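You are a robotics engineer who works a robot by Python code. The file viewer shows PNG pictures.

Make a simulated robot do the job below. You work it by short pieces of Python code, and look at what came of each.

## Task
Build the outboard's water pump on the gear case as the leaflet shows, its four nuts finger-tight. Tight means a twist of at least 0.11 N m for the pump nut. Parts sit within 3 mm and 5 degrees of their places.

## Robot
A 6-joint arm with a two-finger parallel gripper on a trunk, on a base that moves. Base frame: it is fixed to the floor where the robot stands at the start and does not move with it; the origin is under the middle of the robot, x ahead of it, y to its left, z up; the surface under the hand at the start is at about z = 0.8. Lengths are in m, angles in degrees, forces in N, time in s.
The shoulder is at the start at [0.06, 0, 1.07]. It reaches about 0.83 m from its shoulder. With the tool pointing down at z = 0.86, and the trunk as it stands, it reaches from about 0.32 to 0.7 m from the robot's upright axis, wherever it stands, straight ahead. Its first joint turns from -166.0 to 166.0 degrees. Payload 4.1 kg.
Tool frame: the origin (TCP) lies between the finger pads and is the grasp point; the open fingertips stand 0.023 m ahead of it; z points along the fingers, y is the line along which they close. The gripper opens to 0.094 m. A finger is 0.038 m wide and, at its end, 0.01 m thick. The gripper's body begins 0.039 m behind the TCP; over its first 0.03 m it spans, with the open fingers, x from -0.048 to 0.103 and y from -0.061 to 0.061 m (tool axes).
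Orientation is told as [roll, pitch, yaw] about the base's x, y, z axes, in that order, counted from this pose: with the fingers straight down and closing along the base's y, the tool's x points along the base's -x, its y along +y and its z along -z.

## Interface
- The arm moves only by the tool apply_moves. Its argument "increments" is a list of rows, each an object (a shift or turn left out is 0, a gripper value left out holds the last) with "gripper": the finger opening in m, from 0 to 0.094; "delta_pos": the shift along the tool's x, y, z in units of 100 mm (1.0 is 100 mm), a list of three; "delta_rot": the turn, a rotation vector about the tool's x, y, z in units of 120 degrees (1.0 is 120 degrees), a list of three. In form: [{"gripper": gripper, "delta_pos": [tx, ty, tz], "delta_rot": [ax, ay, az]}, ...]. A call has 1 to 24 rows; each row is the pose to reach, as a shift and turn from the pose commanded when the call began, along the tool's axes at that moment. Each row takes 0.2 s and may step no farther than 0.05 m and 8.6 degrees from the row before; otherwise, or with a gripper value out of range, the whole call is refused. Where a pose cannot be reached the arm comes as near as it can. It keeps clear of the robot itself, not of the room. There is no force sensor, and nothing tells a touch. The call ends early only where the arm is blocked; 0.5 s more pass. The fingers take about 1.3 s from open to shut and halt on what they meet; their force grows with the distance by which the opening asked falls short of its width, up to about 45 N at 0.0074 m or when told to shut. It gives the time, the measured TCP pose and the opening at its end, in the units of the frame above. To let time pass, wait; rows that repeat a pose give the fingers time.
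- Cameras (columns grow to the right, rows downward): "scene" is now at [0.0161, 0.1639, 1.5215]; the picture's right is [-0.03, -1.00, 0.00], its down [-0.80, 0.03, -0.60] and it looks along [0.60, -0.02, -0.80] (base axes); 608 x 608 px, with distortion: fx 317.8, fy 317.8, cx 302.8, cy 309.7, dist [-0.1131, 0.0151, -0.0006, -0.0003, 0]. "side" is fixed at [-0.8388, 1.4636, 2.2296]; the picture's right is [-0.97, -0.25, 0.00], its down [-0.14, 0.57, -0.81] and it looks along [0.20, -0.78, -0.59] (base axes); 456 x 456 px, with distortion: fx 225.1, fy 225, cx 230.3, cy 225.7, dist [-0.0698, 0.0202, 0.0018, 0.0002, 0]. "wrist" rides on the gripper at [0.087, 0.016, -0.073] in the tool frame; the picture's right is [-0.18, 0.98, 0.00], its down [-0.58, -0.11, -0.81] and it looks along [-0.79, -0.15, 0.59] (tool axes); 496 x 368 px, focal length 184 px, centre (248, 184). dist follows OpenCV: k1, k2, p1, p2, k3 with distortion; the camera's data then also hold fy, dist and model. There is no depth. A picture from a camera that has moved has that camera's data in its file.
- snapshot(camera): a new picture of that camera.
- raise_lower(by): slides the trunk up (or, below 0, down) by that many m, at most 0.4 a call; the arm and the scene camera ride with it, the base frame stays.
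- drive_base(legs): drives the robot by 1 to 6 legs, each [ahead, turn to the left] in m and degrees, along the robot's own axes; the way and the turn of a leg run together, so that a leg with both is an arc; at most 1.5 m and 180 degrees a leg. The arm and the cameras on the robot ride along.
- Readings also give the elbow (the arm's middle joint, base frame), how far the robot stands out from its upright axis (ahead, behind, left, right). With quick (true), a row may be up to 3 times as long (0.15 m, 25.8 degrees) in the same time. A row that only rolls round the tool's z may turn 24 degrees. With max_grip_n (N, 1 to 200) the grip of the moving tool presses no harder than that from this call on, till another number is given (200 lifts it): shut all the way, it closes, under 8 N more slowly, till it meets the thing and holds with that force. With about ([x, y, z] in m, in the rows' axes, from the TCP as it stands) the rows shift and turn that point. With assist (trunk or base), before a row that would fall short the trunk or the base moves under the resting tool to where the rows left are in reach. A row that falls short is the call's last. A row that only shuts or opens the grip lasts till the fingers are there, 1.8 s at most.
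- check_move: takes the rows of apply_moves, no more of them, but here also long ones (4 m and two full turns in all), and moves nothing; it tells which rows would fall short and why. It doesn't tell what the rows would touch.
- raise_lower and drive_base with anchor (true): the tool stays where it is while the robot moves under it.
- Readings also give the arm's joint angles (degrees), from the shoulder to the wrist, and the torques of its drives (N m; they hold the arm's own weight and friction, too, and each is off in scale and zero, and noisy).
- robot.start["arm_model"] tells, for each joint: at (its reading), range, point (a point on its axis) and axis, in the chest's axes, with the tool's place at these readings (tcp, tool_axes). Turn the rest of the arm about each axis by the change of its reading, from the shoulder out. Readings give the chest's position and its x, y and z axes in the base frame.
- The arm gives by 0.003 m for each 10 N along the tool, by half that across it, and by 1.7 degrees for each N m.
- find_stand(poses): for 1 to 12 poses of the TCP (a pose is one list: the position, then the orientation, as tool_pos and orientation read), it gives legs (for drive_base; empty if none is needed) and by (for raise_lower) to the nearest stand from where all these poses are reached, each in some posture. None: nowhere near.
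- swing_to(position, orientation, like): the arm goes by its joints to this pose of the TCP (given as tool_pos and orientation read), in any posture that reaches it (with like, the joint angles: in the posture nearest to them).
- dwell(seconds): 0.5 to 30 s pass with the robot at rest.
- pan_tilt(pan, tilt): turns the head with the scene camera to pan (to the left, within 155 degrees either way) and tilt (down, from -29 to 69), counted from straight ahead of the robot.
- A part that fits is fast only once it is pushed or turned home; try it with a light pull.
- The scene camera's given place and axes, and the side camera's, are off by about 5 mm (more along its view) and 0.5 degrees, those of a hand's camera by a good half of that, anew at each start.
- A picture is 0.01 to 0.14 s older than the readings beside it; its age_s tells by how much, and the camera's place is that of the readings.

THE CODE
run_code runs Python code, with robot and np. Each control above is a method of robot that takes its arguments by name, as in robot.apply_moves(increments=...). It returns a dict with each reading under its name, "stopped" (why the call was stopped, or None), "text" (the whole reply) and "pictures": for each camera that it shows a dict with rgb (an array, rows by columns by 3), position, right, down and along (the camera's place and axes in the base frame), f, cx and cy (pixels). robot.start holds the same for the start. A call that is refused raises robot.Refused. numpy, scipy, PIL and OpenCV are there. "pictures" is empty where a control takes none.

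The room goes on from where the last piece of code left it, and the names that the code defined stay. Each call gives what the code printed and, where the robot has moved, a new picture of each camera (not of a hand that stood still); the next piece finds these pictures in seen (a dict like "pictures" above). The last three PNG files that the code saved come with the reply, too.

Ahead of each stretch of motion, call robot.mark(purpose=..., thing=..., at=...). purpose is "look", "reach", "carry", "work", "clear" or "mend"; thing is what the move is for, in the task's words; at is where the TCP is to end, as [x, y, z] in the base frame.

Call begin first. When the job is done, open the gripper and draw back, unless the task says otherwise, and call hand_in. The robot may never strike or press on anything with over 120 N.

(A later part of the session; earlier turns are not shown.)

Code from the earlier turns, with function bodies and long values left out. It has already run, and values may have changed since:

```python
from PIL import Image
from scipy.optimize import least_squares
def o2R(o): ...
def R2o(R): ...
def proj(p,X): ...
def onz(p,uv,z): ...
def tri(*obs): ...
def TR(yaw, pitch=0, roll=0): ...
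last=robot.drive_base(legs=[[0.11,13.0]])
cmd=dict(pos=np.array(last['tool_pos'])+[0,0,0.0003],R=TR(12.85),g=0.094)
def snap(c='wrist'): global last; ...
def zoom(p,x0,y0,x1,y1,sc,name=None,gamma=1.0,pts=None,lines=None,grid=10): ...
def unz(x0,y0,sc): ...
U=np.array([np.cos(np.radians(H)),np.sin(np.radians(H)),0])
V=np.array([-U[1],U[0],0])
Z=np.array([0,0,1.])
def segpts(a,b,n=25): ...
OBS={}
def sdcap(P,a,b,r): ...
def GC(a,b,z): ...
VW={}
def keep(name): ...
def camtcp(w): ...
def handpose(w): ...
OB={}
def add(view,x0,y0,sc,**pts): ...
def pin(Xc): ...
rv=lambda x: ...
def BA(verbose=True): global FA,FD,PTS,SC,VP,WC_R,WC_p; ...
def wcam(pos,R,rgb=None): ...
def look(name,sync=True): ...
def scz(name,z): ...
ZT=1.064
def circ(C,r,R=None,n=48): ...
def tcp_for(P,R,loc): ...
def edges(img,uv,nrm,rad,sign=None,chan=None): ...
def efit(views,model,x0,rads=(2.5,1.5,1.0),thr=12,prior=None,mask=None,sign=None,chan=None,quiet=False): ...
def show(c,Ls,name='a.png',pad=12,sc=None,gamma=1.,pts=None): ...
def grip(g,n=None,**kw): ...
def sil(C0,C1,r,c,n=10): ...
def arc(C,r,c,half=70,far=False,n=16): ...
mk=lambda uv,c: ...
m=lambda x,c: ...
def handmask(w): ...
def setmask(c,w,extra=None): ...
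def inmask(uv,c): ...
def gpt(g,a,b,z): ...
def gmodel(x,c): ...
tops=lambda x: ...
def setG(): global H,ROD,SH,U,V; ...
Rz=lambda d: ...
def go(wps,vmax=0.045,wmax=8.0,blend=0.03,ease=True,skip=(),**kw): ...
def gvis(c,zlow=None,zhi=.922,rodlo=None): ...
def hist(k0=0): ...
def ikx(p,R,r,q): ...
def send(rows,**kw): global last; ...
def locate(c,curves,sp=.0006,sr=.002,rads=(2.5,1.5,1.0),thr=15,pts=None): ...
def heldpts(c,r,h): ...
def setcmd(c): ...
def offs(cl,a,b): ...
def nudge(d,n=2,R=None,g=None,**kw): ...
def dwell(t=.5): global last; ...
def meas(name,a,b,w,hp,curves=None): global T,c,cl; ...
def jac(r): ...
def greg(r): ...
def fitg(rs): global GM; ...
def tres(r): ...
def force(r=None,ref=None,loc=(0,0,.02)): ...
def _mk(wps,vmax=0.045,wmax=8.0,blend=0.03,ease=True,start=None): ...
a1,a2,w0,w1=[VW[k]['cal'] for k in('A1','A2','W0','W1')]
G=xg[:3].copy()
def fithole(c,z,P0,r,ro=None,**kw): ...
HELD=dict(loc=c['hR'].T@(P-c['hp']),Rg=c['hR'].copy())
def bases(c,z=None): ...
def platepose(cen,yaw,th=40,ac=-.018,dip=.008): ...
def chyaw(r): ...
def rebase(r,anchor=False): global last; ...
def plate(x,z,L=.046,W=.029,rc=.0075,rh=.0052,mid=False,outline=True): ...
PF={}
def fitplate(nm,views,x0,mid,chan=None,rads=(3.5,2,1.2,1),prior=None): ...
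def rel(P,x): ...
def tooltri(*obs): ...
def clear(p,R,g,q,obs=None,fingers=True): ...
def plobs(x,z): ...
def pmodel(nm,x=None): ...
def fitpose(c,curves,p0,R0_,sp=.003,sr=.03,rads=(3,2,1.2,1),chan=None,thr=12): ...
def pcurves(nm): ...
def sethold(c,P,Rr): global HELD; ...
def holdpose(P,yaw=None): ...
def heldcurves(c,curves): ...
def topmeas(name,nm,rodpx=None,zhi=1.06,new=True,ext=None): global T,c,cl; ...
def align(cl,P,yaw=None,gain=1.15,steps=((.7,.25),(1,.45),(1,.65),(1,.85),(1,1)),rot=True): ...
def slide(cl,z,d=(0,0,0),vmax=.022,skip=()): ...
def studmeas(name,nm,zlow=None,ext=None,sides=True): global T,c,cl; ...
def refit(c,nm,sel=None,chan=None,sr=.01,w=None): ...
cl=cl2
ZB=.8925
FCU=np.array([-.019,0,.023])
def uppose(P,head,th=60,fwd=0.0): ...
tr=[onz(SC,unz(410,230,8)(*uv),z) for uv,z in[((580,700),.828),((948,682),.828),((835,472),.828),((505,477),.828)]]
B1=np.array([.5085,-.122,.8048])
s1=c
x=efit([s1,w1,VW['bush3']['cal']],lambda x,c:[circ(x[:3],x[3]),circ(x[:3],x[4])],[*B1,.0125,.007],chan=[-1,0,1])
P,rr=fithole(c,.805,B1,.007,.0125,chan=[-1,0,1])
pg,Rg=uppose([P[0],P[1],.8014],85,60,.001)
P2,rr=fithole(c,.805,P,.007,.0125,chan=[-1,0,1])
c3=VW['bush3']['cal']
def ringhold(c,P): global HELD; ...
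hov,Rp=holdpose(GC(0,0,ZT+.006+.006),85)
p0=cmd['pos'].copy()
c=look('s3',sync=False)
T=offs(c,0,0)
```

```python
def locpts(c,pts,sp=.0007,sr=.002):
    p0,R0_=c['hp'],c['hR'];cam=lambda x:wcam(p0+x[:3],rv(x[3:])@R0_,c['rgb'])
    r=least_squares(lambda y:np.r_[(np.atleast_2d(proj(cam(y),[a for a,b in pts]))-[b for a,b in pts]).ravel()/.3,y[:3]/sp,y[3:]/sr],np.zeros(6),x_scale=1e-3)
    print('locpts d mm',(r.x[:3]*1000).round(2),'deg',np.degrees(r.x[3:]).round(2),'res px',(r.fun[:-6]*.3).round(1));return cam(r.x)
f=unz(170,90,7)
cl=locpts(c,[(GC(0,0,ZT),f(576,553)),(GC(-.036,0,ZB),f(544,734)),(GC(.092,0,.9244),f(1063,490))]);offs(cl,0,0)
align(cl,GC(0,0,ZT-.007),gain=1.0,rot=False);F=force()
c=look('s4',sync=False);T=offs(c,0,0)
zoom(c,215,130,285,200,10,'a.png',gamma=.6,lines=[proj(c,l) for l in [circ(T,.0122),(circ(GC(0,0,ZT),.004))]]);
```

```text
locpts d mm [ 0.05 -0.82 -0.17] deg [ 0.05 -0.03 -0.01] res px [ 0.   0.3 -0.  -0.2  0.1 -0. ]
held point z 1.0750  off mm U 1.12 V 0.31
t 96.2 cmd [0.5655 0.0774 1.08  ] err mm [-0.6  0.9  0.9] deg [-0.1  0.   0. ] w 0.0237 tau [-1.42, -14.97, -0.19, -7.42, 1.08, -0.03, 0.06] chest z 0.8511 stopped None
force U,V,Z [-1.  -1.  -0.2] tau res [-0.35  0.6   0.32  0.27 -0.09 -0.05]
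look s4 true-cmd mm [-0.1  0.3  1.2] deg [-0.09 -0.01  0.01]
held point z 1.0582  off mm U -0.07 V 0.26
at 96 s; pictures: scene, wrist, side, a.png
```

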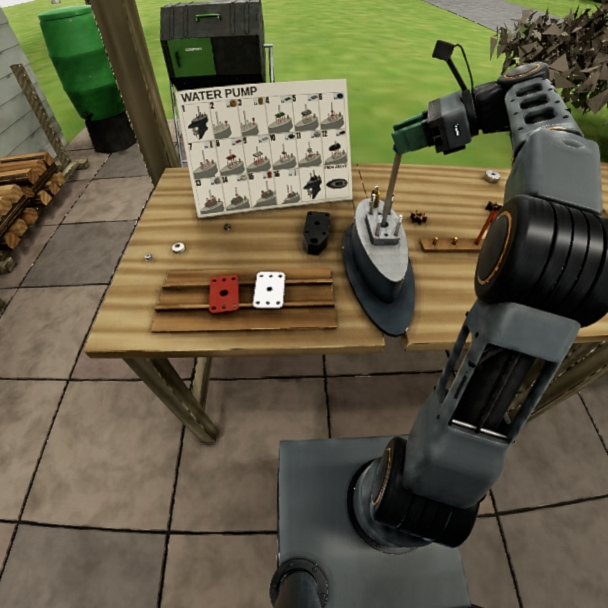

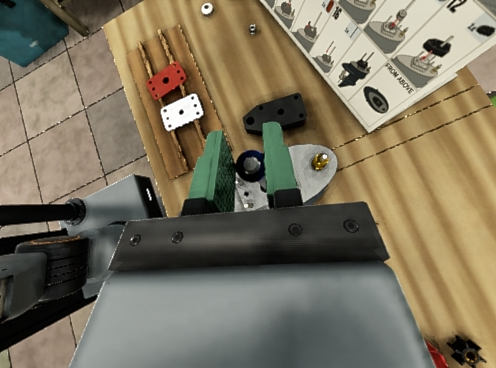

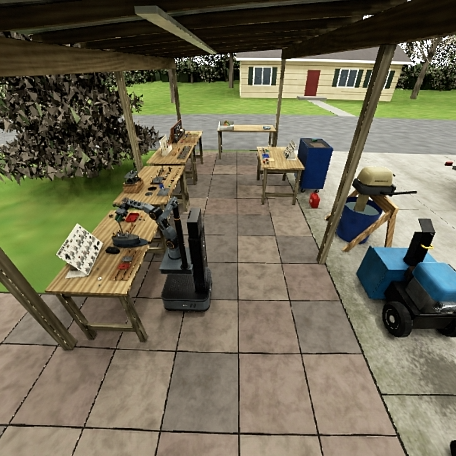

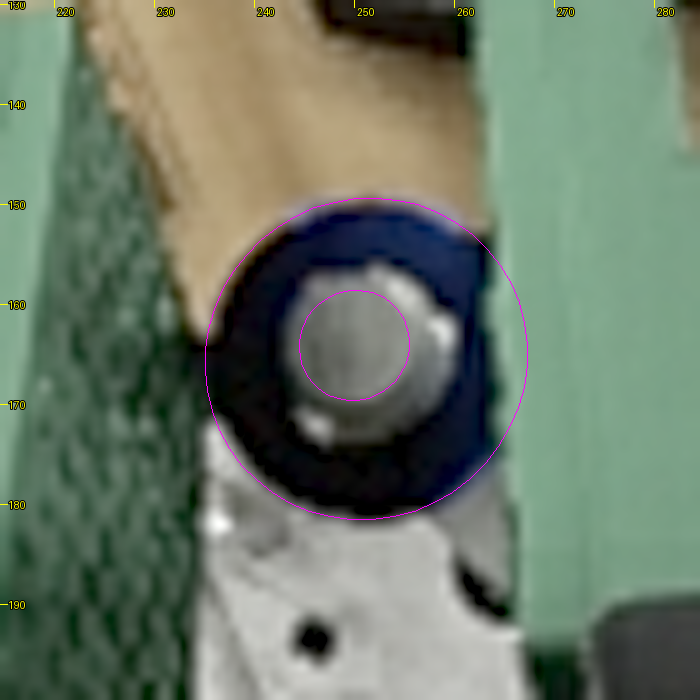

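```python
def ringdown(c,ztop,head,vmax=.024,d=(0,0,0),skip=()):
    """slide the held ring along the shaft, turning about it to 'head'"""
    cmd['pos']=c['hp'].copy();R_=cmd['R'].copy();T0=cmd['pos']+R_@HELD['loc'];Rr=R_@HELD['Rrel'];h0=np.degrees(np.arctan2(Rr[1,0],Rr[0,0]))
    w=[]
    for a in np.linspace(0,1,7)[1:]:
        R=Rz((head-h0)*min(1,a*1.5))@R_;w.append((T0+np.array(d)*min(1,a*3)+a*(ztop-T0[2])*Z-R@HELD['loc'],R))
    return go(w,vmax=vmax,blend=0,skip=skip)
ringdown(c,ZB+.006+.005,100);force()
c=look('s5',sync=False);T=offs(c,0,0)
zoom(c,170,90,330,215,7,'a.png',gamma=.8,lines=[proj(c,l) for l in [circ(T,.0122)]+plate(G,ZB,*PF['base'][4:],mid=True)]);
```

```text
rows 11 ik 0 q end [21.7 31.5  0.  78.8 55.2 95.1 63.2] max step 4.1 clear {'shaft': (0.0062, 'finger', 0), 'studs': (0.0041, 'finger', 6), 'deck': (0.0242, 'finger', 10), 'stack': (0.006, 'finger', 10)}
t 98.7 cmd [0.568  0.0778 0.9265] err mm [-0.3  0.6 -2.1] deg [-0.   0.1 -0.4] w 0.0236 tau [-0.85, -17.44, -0.21, -7.02, 0.67, 0.45, 0.12] chest z 0.8511 stopped None
force U,V,Z [0.4 0.3 0.1] tau res [ 0.22  0.23  0.19 -0.06  0.06  0.01]
look s5 true-cmd mm [-0.2  0.3 -1.5] deg [ 0.    0.06 -0.38]
held point z 0.9020  off mm U -0.14 V 0.66
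at 99 s; pictures: scene, wrist, side, a.png
```

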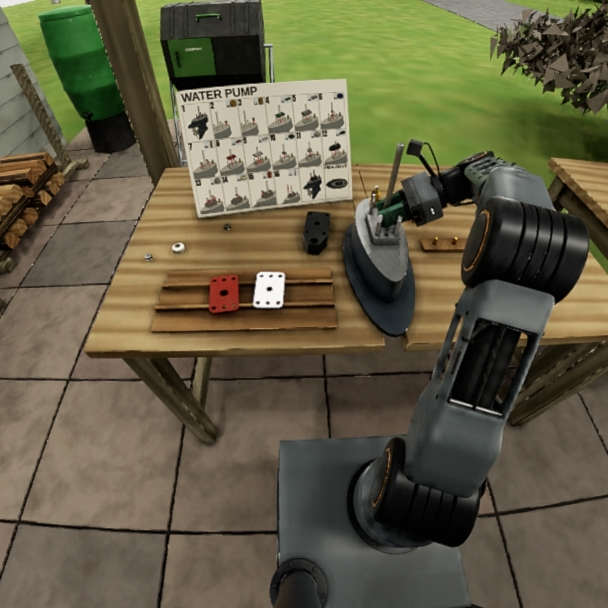

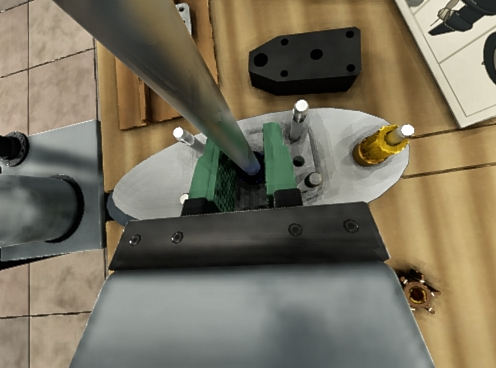

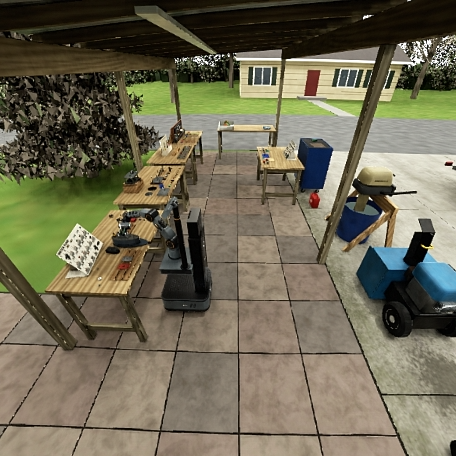

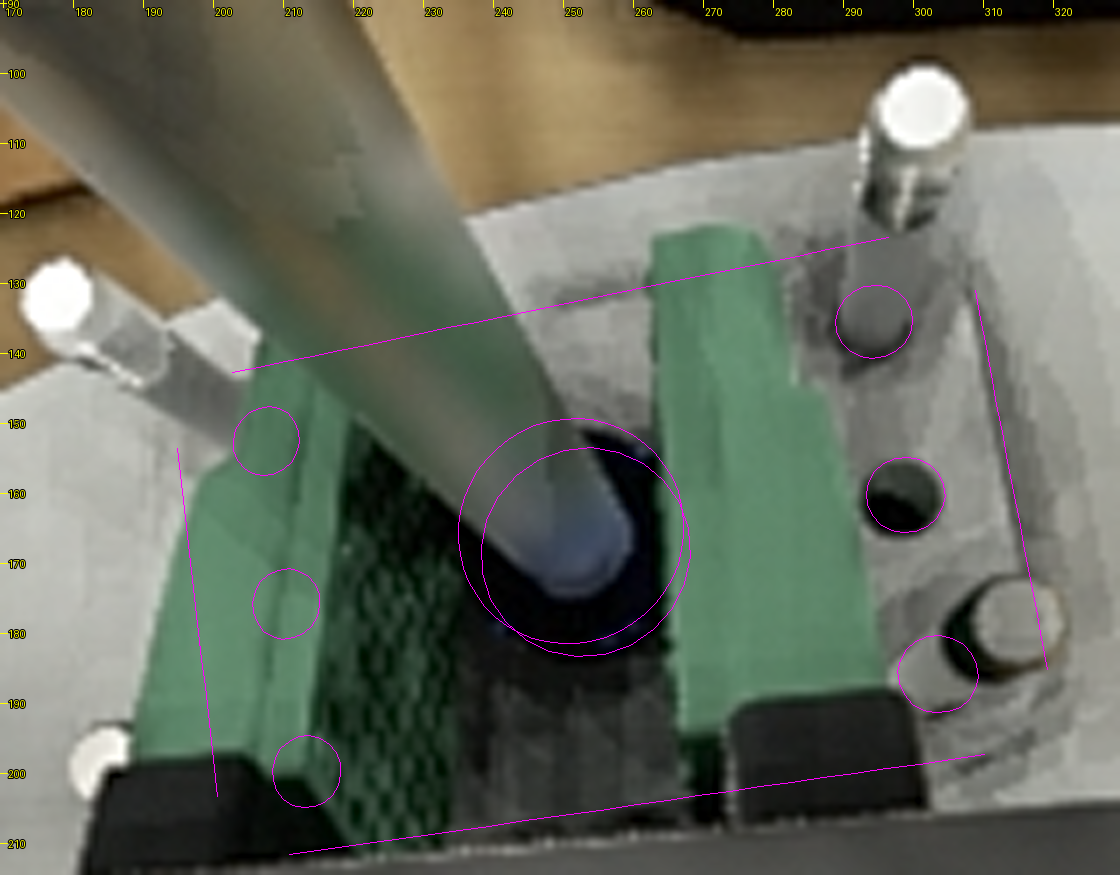

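```python
f=unz(170,90,7)
cl=locpts(c,[(GC(.036,.02,.9388),f(923,106)),(GC(-.036,.02,.9388),f(58,295)),(GC(.036,-.02,.9388),f(1018,622)),(GC(.036,0,ZB),f(903,496))]);T=offs(cl,0,0)
ref=last;cmd['pos']=cl['hp'].copy();d=GC(0,0,T[2])-T
nudge(.7*d+(ZB+.0045-T[2])*Z,n=3);force(ref=ref)
c=look('s6',sync=False);T=offs(c,0,0);print('corner z',(c['hp']+c['hR']@FCU)[2])
zoom(c,215,130,285,200,10,'a.png',gamma=.5,lines=[proj(c,l) for l in [circ(T,.0122)]]);
```

```text
locpts d mm [ 0.16 -0.24 -0.08] deg [ 0.04 -0.02  0.11] res px [-0.1  0.2 -0.2  0.2  0.1 -0.2  0.2 -0.4]
held point z 0.9019  off mm U -0.04 V 0.41
t 99.7 cmd [0.568  0.0776 0.92  ] err mm [-1.1  0.1  0.6] deg [ 0.2 -0.  -0.3] w 0.0236 tau [0.56, -15.92, -0.14, -6.32, 0.3, 0.22, 0.05] chest z 0.8511 stopped None
force U,V,Z [0.  2.6 1.7] tau res [ 1.41  1.56  0.67 -0.37 -0.24 -0.07]
look s6 true-cmd mm [-0.6  0.4  1.3] deg [ 0.13  0.   -0.29]
held point z 0.8983  off mm U -0.45 V 0.71
corner z 0.8933220508054759
at 100 s; pictures: scene, wrist, side, a.png
```

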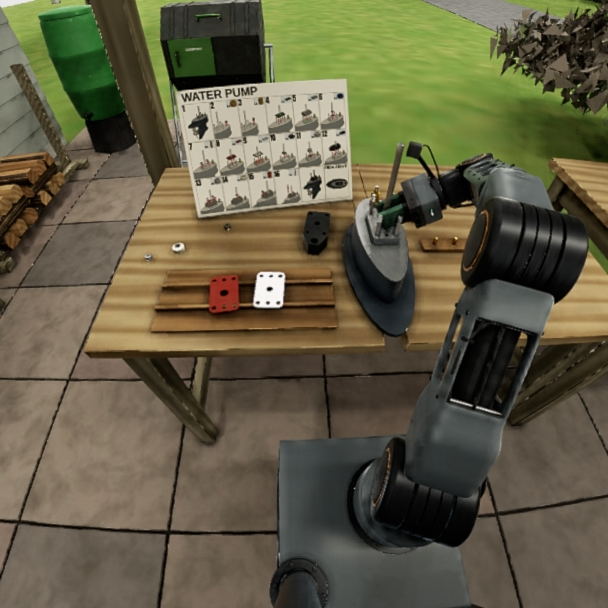

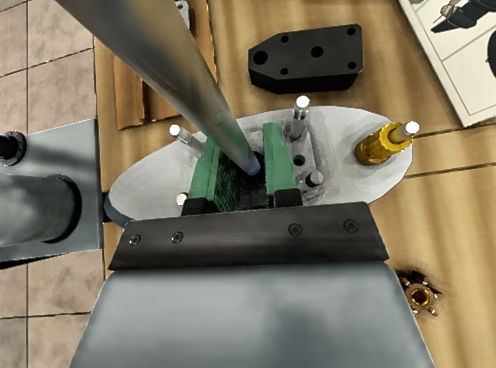

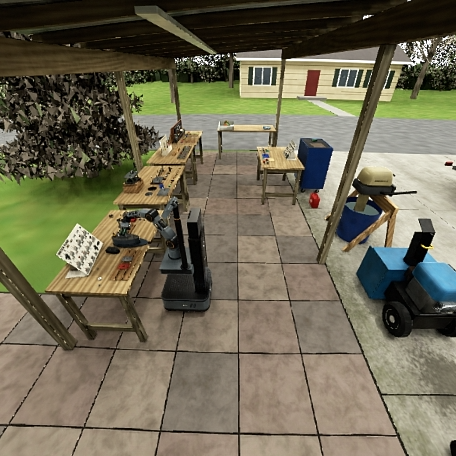

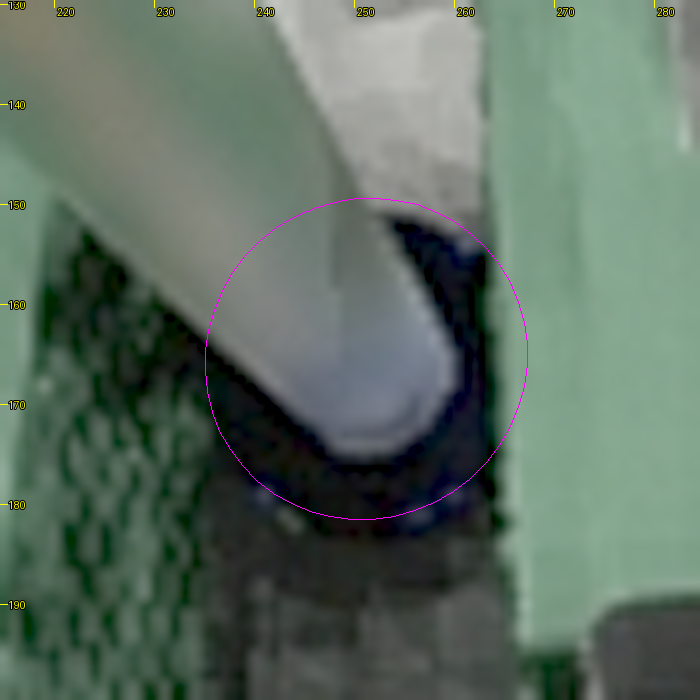

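```python
grip(.029);force(ref=ref);c=look('s7',sync=False)
def stackimg(name,n=6):
    w=VW[name];ims=[w['rgb'].astype(np.float32)]+[snap()['rgb'].astype(np.float32) for i in range(n-1)];w['cal']['rgb']=np.mean(ims,0);return w['cal']
c=stackimg('s7')
I=[zoom(c,220,135,285,200,10,gamma=.45),zoom(c,220,135,285,200,10,gamma=.45,lines=[(proj(c,circ(GC(0,0,z),.012)),k) for k,z in enumerate((ZB+.006,ZB,ZB-.007))])]
Image.fromarray(np.hstack([np.array(i) for i in I])).save('a.png')
zoom(seen['scene'],360,195,420,255,12,'b.png');
```

```text
t 100.3 cmd [0.568  0.0776 0.92  ] err mm [-0.9 -0.6 -0.2] deg [ 0.2 -0.  -0.4] w 0.0284 tau [-1.53, -17.76, -0.02, -7.48, 0.89, 0.52, 0.15] chest z 0.8511 stopped None
force U,V,Z [-0.4 -1.2 -0.8] tau res [-0.68 -0.25 -0.49  0.22  0.06  0.03]
look s7 true-cmd mm [-0.4 -1.1  0. ] deg [ 0.12  0.01 -0.42]
at 100 s; pictures: scene, wrist, side, a.png, b.png
```

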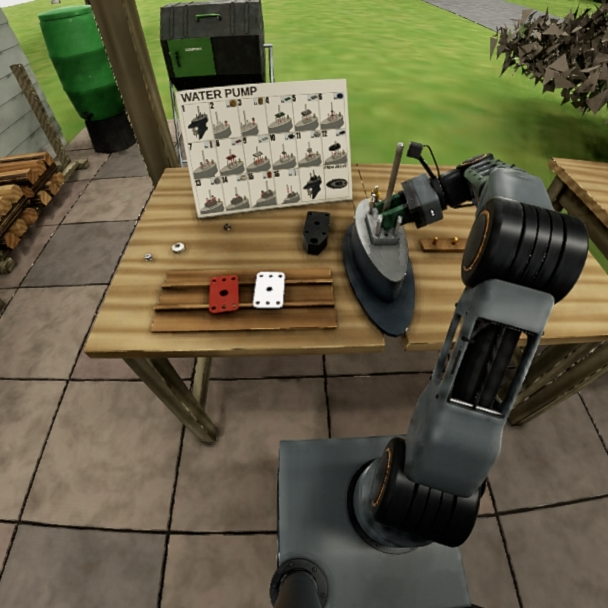

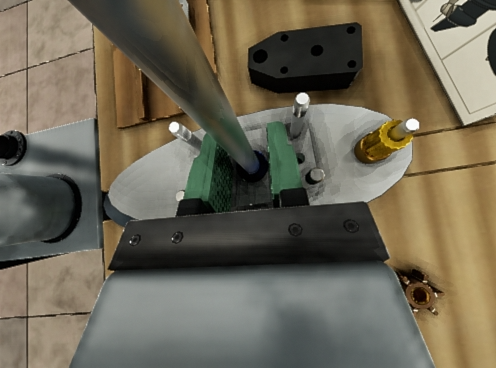

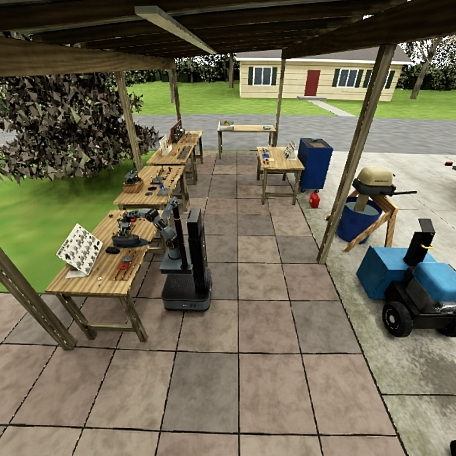

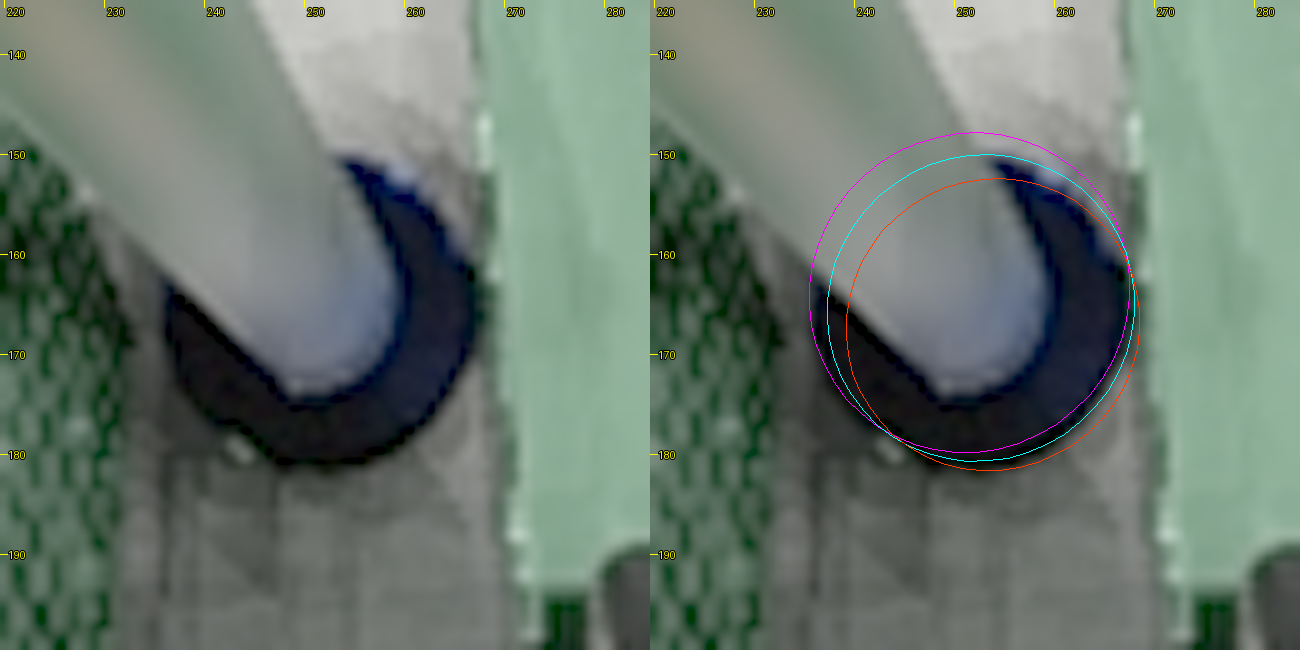

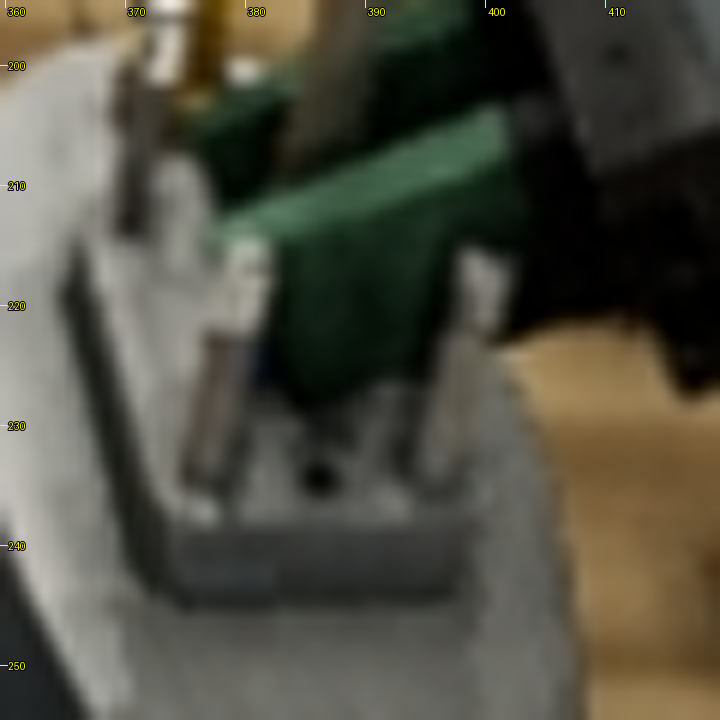

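```python
def corner(): return np.array(last['tool_pos'])+o2R(last['orientation'])@FCU
robot.mark(purpose='work',thing='blue seal',at=list(cmd['pos']))
cmd['pos']=c['hp'].copy();cc=cmd['pos']+cmd['R']@FCU;d=GC(0,0,ZB+.0085)-cc
p0=cmd['pos'].copy()
send([(p0+d*.6,cmd['R'],.029),(p0+d,cmd['R'],.029),(p0+d,cmd['R'],.0145)]);ref=last;print(corner())
def press(zgoal,fmax,step=.002,cf=corner,nmax=12,tol=.0005):
    for i in range(nmax):
        nudge(-step*Z,n=2);F=force(ref=ref);z=cf()[2];print('     z %.4f  Fz %.1f'%(z,F[2]))
        if F[2]>fmax or (z<zgoal+tol and F[2]>8): break
press(ZB,25,step=.003)
```

```text
t 102.1 cmd [0.5682 0.0772 0.929 ] err mm [ 0.1  1.3 -1.4] deg [ 0.  -0.1 -0.4] w 0.0166 tau [-1.23, -17.69, -0.01, -7.13, 0.98, 0.48, 0.05] chest z 0.8511 stopped None
[0.5665 0.0887 0.8996]
t 103.4 cmd [0.5682 0.0772 0.926 ] err mm [ 0.9  1.8 -0.1] deg [-0.   0.  -0.3] w 0.0163 tau [-1.28, -17.38, 0.05, -6.92, 0.95, 0.42, 0.07] chest z 0.8511 stopped None
force U,V,Z [-0.2 -0.1  0.5] tau res [-0.05  0.32  0.2  -0.03 -0.06  0.02]
     z 0.8979  Fz 0.5
t 104.5 cmd [0.5682 0.0772 0.923 ] err mm [ 0.2 -0.1 -1.4] deg [-0.   0.  -0.2] w 0.0163 tau [-1.06, -17.41, -0.04, -7.13, 0.97, 0.53, 0.11] chest z 0.8511 stopped None
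force U,V,Z [ 0.2  0.3 -0.1] tau res [ 0.17  0.27 -0.03 -0.01  0.04  0.06]
     z 0.8936  Fz -0.1
t 105.5 cmd [0.5682 0.0772 0.92  ] err mm [ 0.1  1.3 -0.4] deg [ 0.  -0.1 -0.3] w 0.0142 tau [-1.22, -17.4, 0.1, -6.57, 0.8, 0.38, 0.08] chest z 0.8511 stopped None
force U,V,Z [-0.  -0.   1.2] tau res [ 0.01  0.33  0.51 -0.17 -0.11  0.03]
     z 0.8916  Fz 1.2
t 106.0 cmd [0.5682 0.0772 0.917 ] err mm [0.  1.4 2.6] deg [ 0.  -0.1 -0.4] w 0.0143 tau [-2.35, -16.52, 0.04, -5.96, 0.68, 0.34, 0.11] chest z 0.8511 stopped None
force U,V,Z [-0.1 -2.3  3.2] tau res [-1.12  1.19  1.12 -0.29 -0.15  0.06]
     z 0.8916  Fz 3.2
t 106.5 cmd [0.5682 0.0772 0.914 ] err mm [-0.1  1.4  5.5] deg [ 0.2 -0.2 -0.1] w 0.0143 tau [-0.62, -11.75, -0.13, -4.36, -0.82, -0.02, -0.02] chest z 0.8513 stopped None
force U,V,Z [ 1.8  1.1 10.3] tau res [ 0.61  5.98  2.72 -1.79 -0.52 -0.07]
     z 0.8915  Fz 10.3
at 107 s; pictures: scene, wrist, side
```

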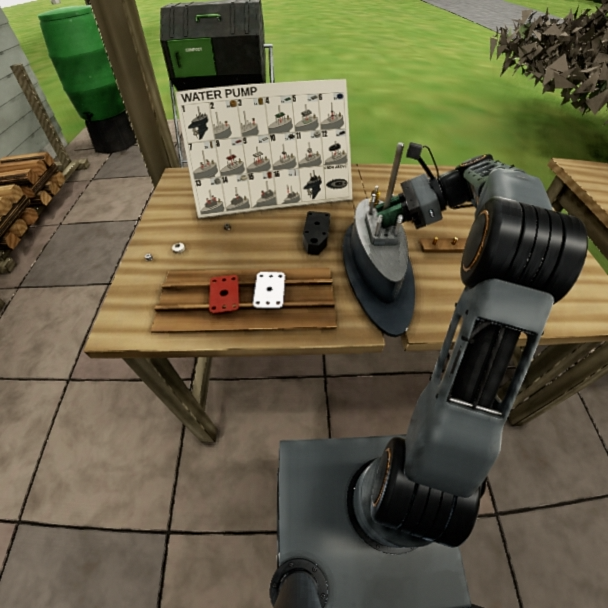

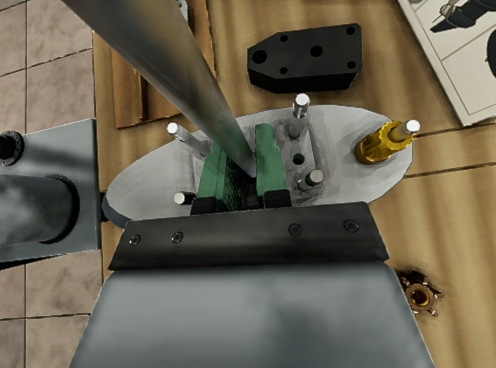

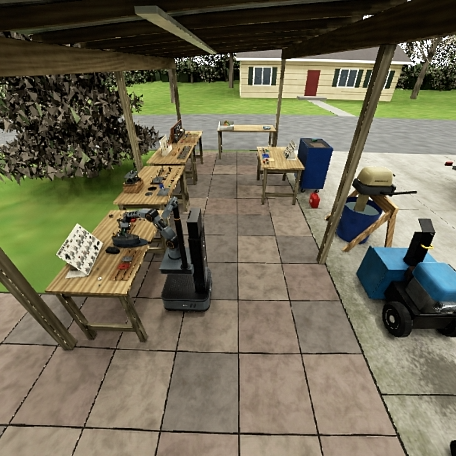

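```python
HD=lambda h:Rz(h)@np.array([1.,0,0])
cmd['pos']=cmd['pos']+.0*Z
robot.mark(purpose='clear',thing='blue seal',at=list(cmd['pos']-.07*HD(100)+.04*Z))
p0=cmd['pos'].copy()
go([(p0+.016*Z-.005*HD(100),None,.0145),(p0+.035*Z-.04*HD(100),None,.024),(p0+.045*Z-.085*HD(100)-.01*U,TR(-90,-45),.04)],skip=('stack','deck'));c=look('s8',sync='pos');setmask(c,.04)
L=plate(G,ZB,*PF['base'][4:],mid=True)
show(c,[(circ(GC(0,0,z),.012),k) for k,z in enumerate((ZB,ZB-.007))],'a.png',pad=30,gamma=.6);zoom(seen['scene'],360,195,420,255,12,'b.png',gamma=.7);
```

```text
rows 8 ik 0 q end [28.7 27.6  0.  73.1 42.9 93.3 71.2] max step 4.3 clear {'shaft': (0.0016, 'finger', 0), 'studs': (0.0058, 'finger', 1)}
t 108.5 cmd [ 0.5732 -0.0086  0.959 ] err mm [-0.1  1.7  0.6] deg [ 0.1 -0.  -0.2] w 0.0401 tau [-1.08, -17.18, 0.18, -7.34, 0.85, 0.35, 0.05] chest z 0.8511 stopped None
look s8 true-cmd mm [0.7 1.3 1.1] deg [ 0.11 -0.04 -0.27]
show a.png origin 192 19 sc 9
at 108 s; pictures: scene, wrist, side, a.png, b.png
```

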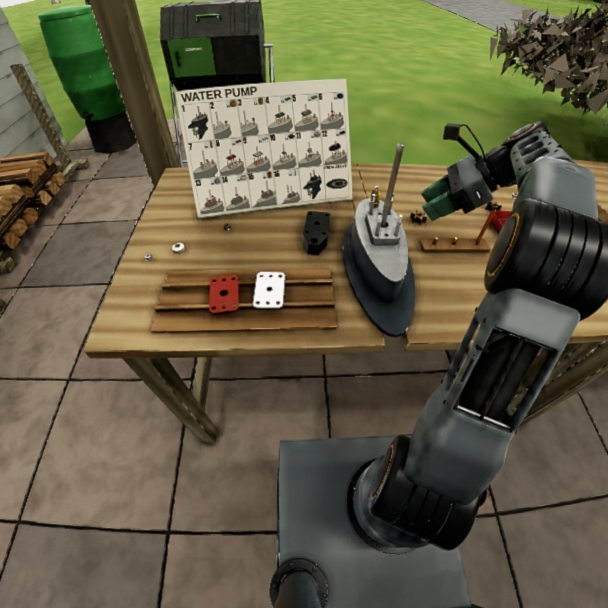

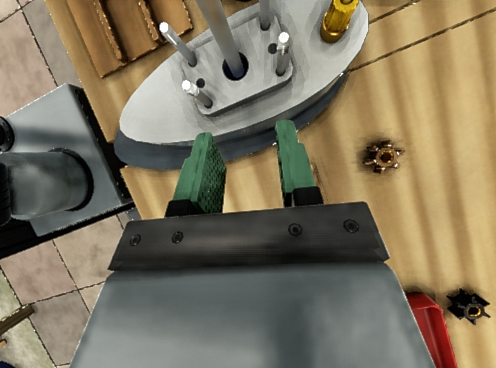

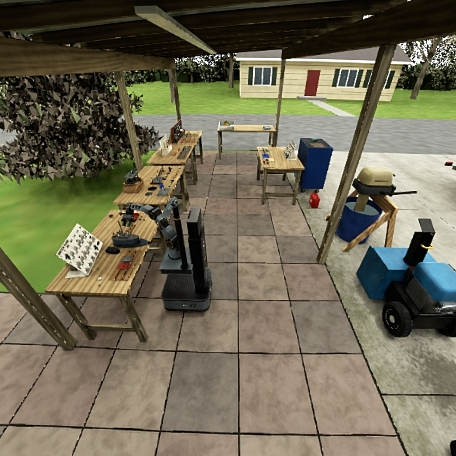

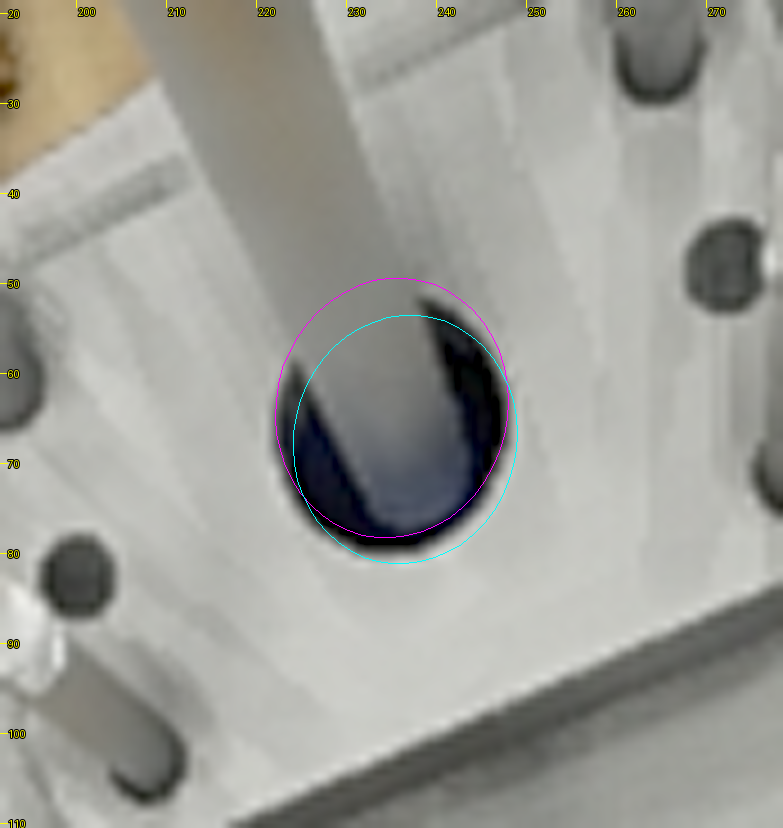

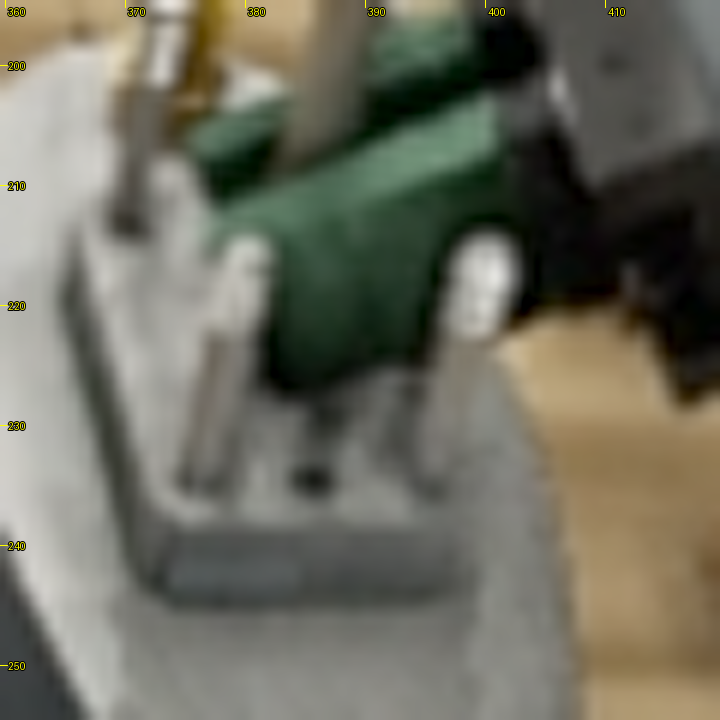

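```python
OBS['nut3']=(segpts([.5904,-.3004,.8],[.5904,-.3004,.803],2),.009)
B2=np.array([.6506,-.3036,.8055]);pg,Rg=uppose([B2[0],B2[1],.8014],25,60,.001)
robot.mark(purpose='reach',thing='blue seal',at=list(pg))
go([(np.array([.59,-.2,.975]),TR(-130,-55),.036),(pg+.08*Z,Rg,.036),(pg+.022*Z,Rg,.036)]);c=look('s9',sync='pos');force()
P,rr=fithole(c,.8055,B2,.0066,.0122,chan=[-1,0,1],rads=(3.5,2,1));show(c,[circ(P,rr[0]),circ(P,rr[1])],'a.png',pad=25);
```

```text
rows 14 ik 0 q end [54.7 45.2  0.  69.  68.4 58.9 78.1] max step 6.0 clear {'tube': (0.0459, 'finger', 4), 'studs': (0.0486, 'finger', 0), 'tray': (0.0272, 'finger', 13), 'grom': (0.0068, 'finger', 13), 'nut3': (0.0285, 'lug', 13), 'bench': (0.0234, 'hand', 13)}
t 111.5 cmd [ 0.6421 -0.3076  0.8514] err mm [-1.  -0.3  0.2] deg [-0.  -0.1 -0.5] w 0.0355 tau [-1.55, -21.24, 0.02, -7.59, 0.9, 0.16, 0.09] chest z 0.8511 stopped None
look s9 true-cmd mm [-1.1 -1.4  0.3] deg [ 0.02 -0.15 -0.49]
force U,V,Z [-1.3  0.1 -0.3] tau res [-0.48 -0.3   0.04  0.21 -0.04 -0.02]
fit [0.65122, -0.30236, 0.0061, 0.0127] n 92 med px 0.26 sd mm [0.08 0.07 0.07 0.07]
show a.png origin 213 129 sc 11
at 112 s; pictures: scene, wrist, side, a.png
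```

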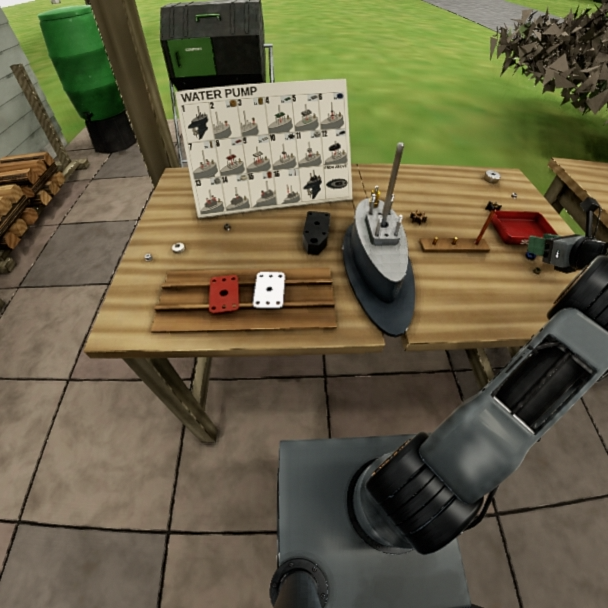

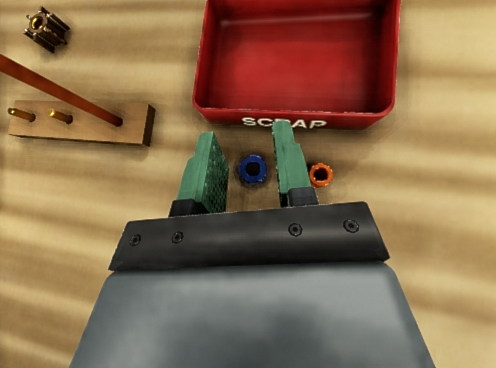

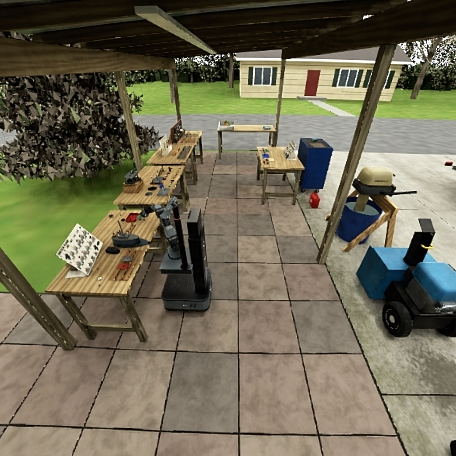

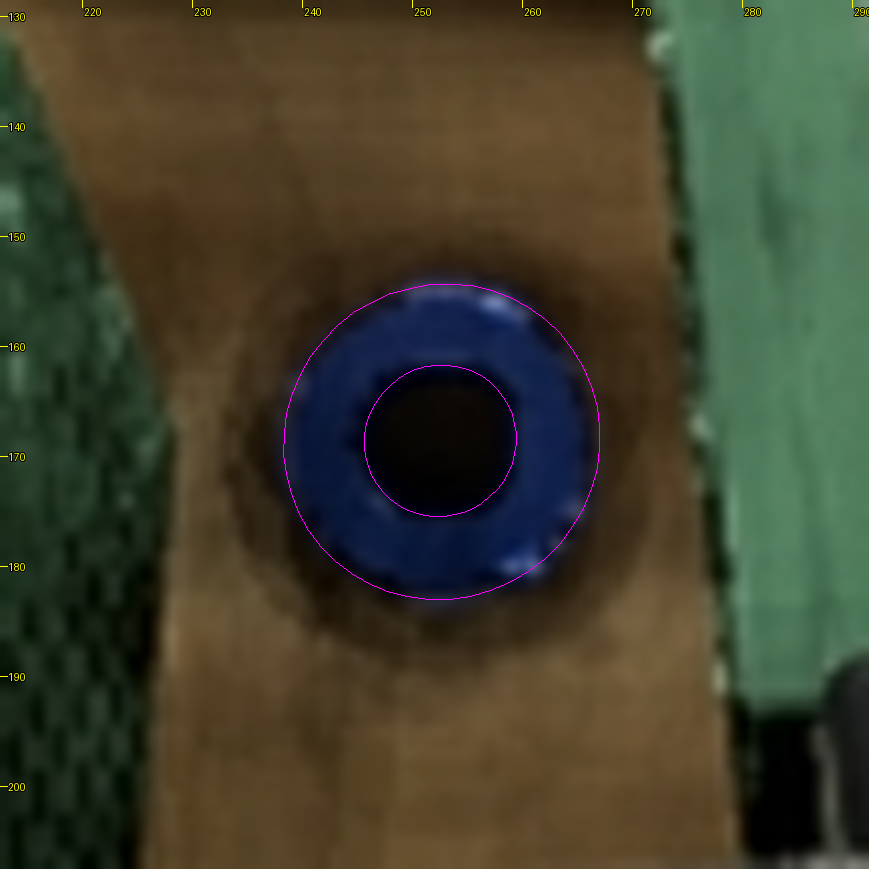

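```python
s9=c;print('grommet',onz(s9,(321.5,175),.823),tri((s9,(321.5,175)),(SC,OB[('S','grom')])))
pg,Rg=uppose([P[0],P[1],.8014],25,60,.0008)
go([(pg,Rg,.036)],vmax=.014);force();grip(0,15);c=look('s10',sync=False);print('corner z',corner()[2])
P2,rr=fithole(c,.8055,P,.0066,.0122,chan=[-1,0,1],thr=6);show(c,[circ(P2,rr[0]),circ(P2,rr[1])],'a.png',pad=20,gamma=.7)
assert .021<last['gripper_width']<.026
ringhold(c,P2);cmd['pos']=c['hp'].copy()
hov,Rp=holdpose(GC(0,0,ZT+.006+.006),85)
robot.mark(purpose='carry',thing='blue seal',at=list(holdpose(GC(0,0,ZB+.006),98)[0]))
p0=cmd['pos'].copy()
go([(p0+.08*Z,None),(np.array([.59,-.19,1.02]),holdpose(P2,55)[1]),(hov-.08*V+.012*Z,Rp),(hov+.01*Z,Rp),(hov,Rp)]);force()
c=look('s11',sync=False);T=offs(c,0,0)
zoom(c,170,90,330,215,7,'b.png',gamma=.8,lines=[proj(c,l) for l in [circ(T,.0122),circ(T,.0068),(circ(GC(0,0,ZT),.004))]+plate(G,ZB,*PF['base'][4:],mid=True)]);
```

```text
grommet [ 0.6598 -0.3556  0.823 ] (array([ 0.6614, -0.356 ,  0.8179]), array([0.0007, 0.0007]))
rows 4 ik 0 q end [54.6 46.8  0.  70.2 70.  57.8 75.1] max step 1.4 clear {'tray': (0.016, 'finger', 3), 'grom': (0.0045, 'finger', 0), 'nut3': (0.0136, 'rail', 3), 'bench': (0.0014, 'hand', 3)}
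t 112.6 cmd [ 0.6425 -0.3064  0.8294] err mm [-1.9  0.7 -0.9] deg [-0.  -0.1 -0.3] w 0.0355 tau [-1.17, -21.62, 0.07, -7.56, 0.97, 0.28, 0.07] chest z 0.8511 stopped None
force U,V,Z [-0.5  0.1 -1.1] tau res [-0.1  -0.57 -0.06  0.3   0.04 -0.04]
t 114.2 cmd [ 0.6425 -0.3064  0.8294] err mm [-2.3  0.  -0.6] deg [-0.  -0.1 -0.4] w 0.0231 tau [-1.08, -20.67, -0.14, -7.23, 0.84, 0.27, 0.12] chest z 0.8511 stopped None
look s10 true-cmd mm [-1.5 -0.2  0. ] deg [-0.01 -0.16 -0.38]
corner z 0.8008638136059171
fit [0.6512, -0.30204, 0.00603, 0.01231] n 72 med px 0.23 sd mm [0.06 0.09 0.06 0.1 ]
show a.png origin 215 128 sc 12
ring in hand [-0.0152  0.      0.0216]
rows 17 ik 0 q end [22.9 21.2  0.  64.9 60.4 96.3 90.8] max step 7.6 clear {'shaft': (0.0085, 'finger', 16), 'tray': (0.0245, 'finger', 0), 'grom': (0.0121, 'finger', 0), 'nut3': (0.0216, 'lug', 0), 'bench': (0.0141, 'hand', 0)}
t 117.9 cmd [0.5653 0.0763 1.0999] err mm [2.6 2.9 0.2] deg [-0.2  0.1 -0.5] w 0.0231 tau [-0.97, -15.79, -0.16, -7.34, 1.06, 0.03, 0.1] chest z 0.8511 stopped None
force U,V,Z [-0.  -0.1 -0.7] tau res [ 0.1  -0.01  0.4   0.25  0.02 -0.01]
look s11 true-cmd mm [ 3.   2.6 -0.4] deg [-0.24  0.11 -0.52]
held point z 1.0756  off mm U 3.55 V 1.80
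at 118 s; pictures: scene, wrist, side, a.png, b.png
```

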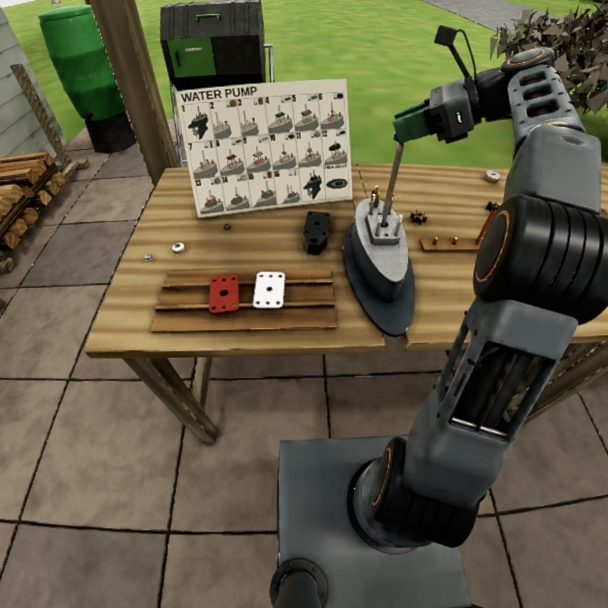

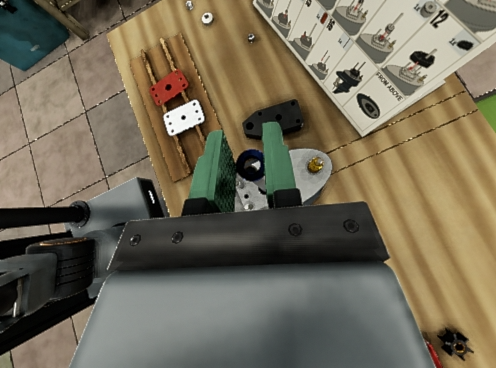

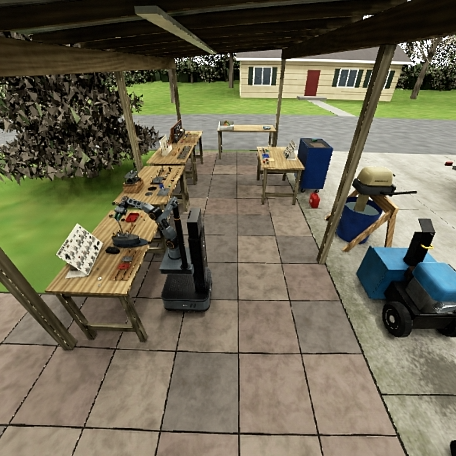

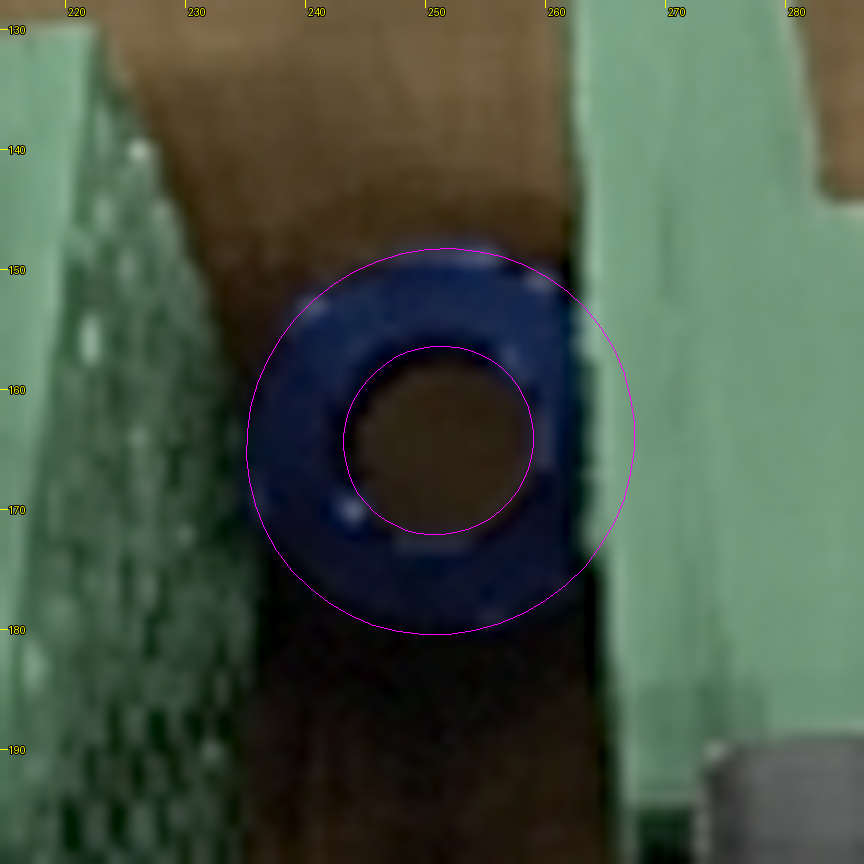

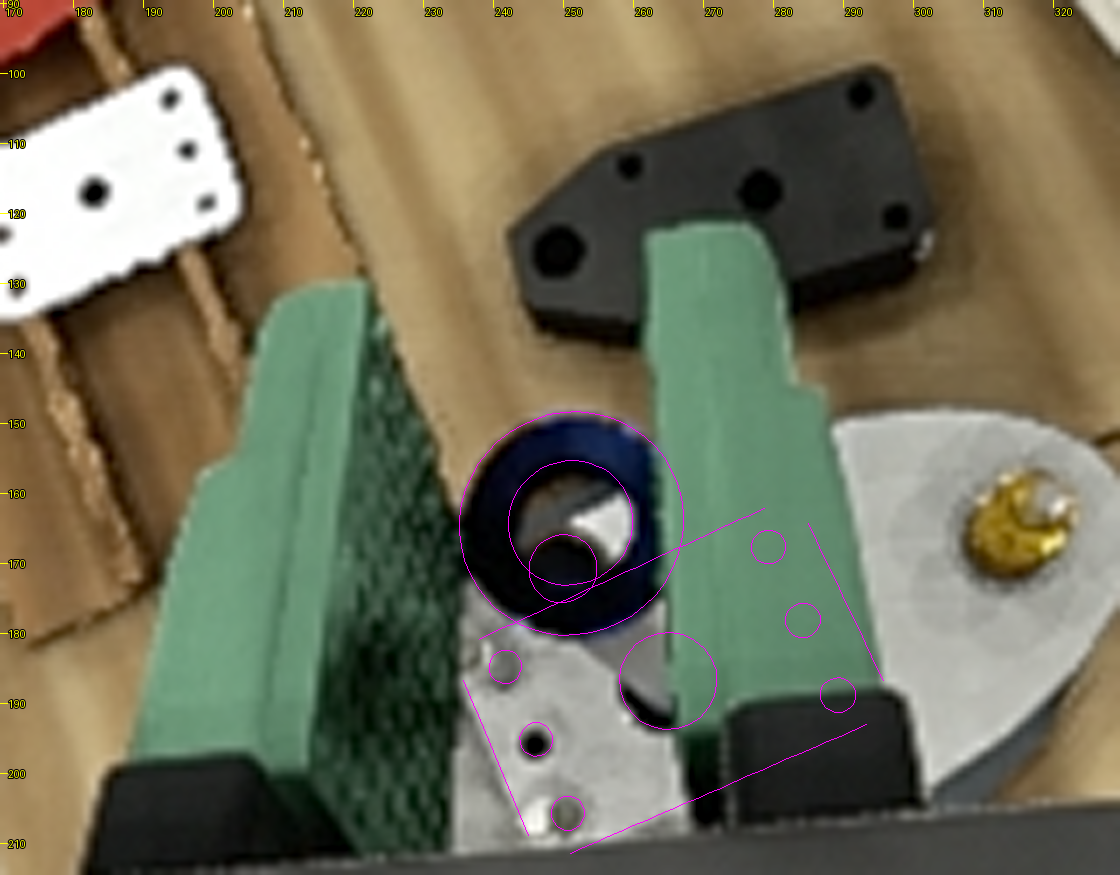

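```python
cl=locpts(c,[(GC(0,0,ZT),f(563,566)),(GC(-.036,0,ZB),f(535,743))]);HELD['loc']=HELD['loc']+cl['hR'].T@(-.0003*HD(85));offs(cl,0,0)
ST=((.6,.05),(1,.12),(1,.25),(1,.5),(1,.8),(1,1))
align(cl,GC(0,0,ZT-.007),gain=1.0,rot=False,steps=ST);F=force()
c=look('s12',sync=False);T=offs(c,0,0)
zoom(c,215,130,285,200,10,'a.png',gamma=.6,lines=[proj(c,l) for l in [circ(T,.0122),(circ(GC(0,0,ZT),.004))]])
if np.linalg.norm(F)<2.5:
    ringdown(c,ZB+.006+.004,100);force()
    c=look('s13',sync=False);T=offs(c,0,0)
    zoom(c,170,90,330,215,7,'b.png',gamma=.8,lines=[proj(c,l) for l in [circ(T,.0122)]+plate(G,ZB,*PF['base'][4:],mid=True)]);
```

```text
locpts d mm [-0.05 -0.16 -0.21] deg [ 0.09 -0.04 -0.02] res px [-0.   0.2  0.1 -0.4]
held point z 1.0754  off mm U 3.40 V 1.40
t 119.4 cmd [0.5652 0.0766 1.0809] err mm [-1.2  0.4  0.7] deg [-0.2  0.1 -0.5] w 0.0231 tau [-1.76, -16.02, 0.06, -7.21, 1.09, 0.2, 0.07] chest z 0.8511 stopped None
force U,V,Z [ 0.2 -1.6 -0.4] tau res [-0.69 -0.57  0.54  0.28  0.14 -0.04]
look s12 true-cmd mm [-0.8  0.3  0.4] deg [-0.2   0.15 -0.53]
held point z 1.0574  off mm U -0.76 V 0.46
rows 11 ik 0 q end [21.8 31.3  0.  79.2 55.4 95.1 62.7] max step 4.0 clear {'shaft': (0.0051, 'finger', 0), 'studs': (0.0036, 'finger', 8), 'deck': (0.0242, 'finger', 10), 'stack': (0.006, 'finger', 10)}
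t 121.8 cmd [0.5673 0.077  0.9264] err mm [-0.5 -2.3 -1.3] deg [-0.   0.1 -0.4] w 0.0231 tau [-0.74, -17.35, -0.02, -7.35, 0.67, 0.45, 0.13] chest z 0.8511 stopped None
force U,V,Z [ 0.3  0.6 -0.1] tau res [ 0.33  0.31 -0.15 -0.06  0.05  0.02]
look s13 true-cmd mm [ 0.3 -1.8 -0.9] deg [-0.05  0.04 -0.41]
held point z 0.9016  off mm U -0.83 V -1.29
at 122 s; pictures: scene, wrist, side, a.png, b.png
```

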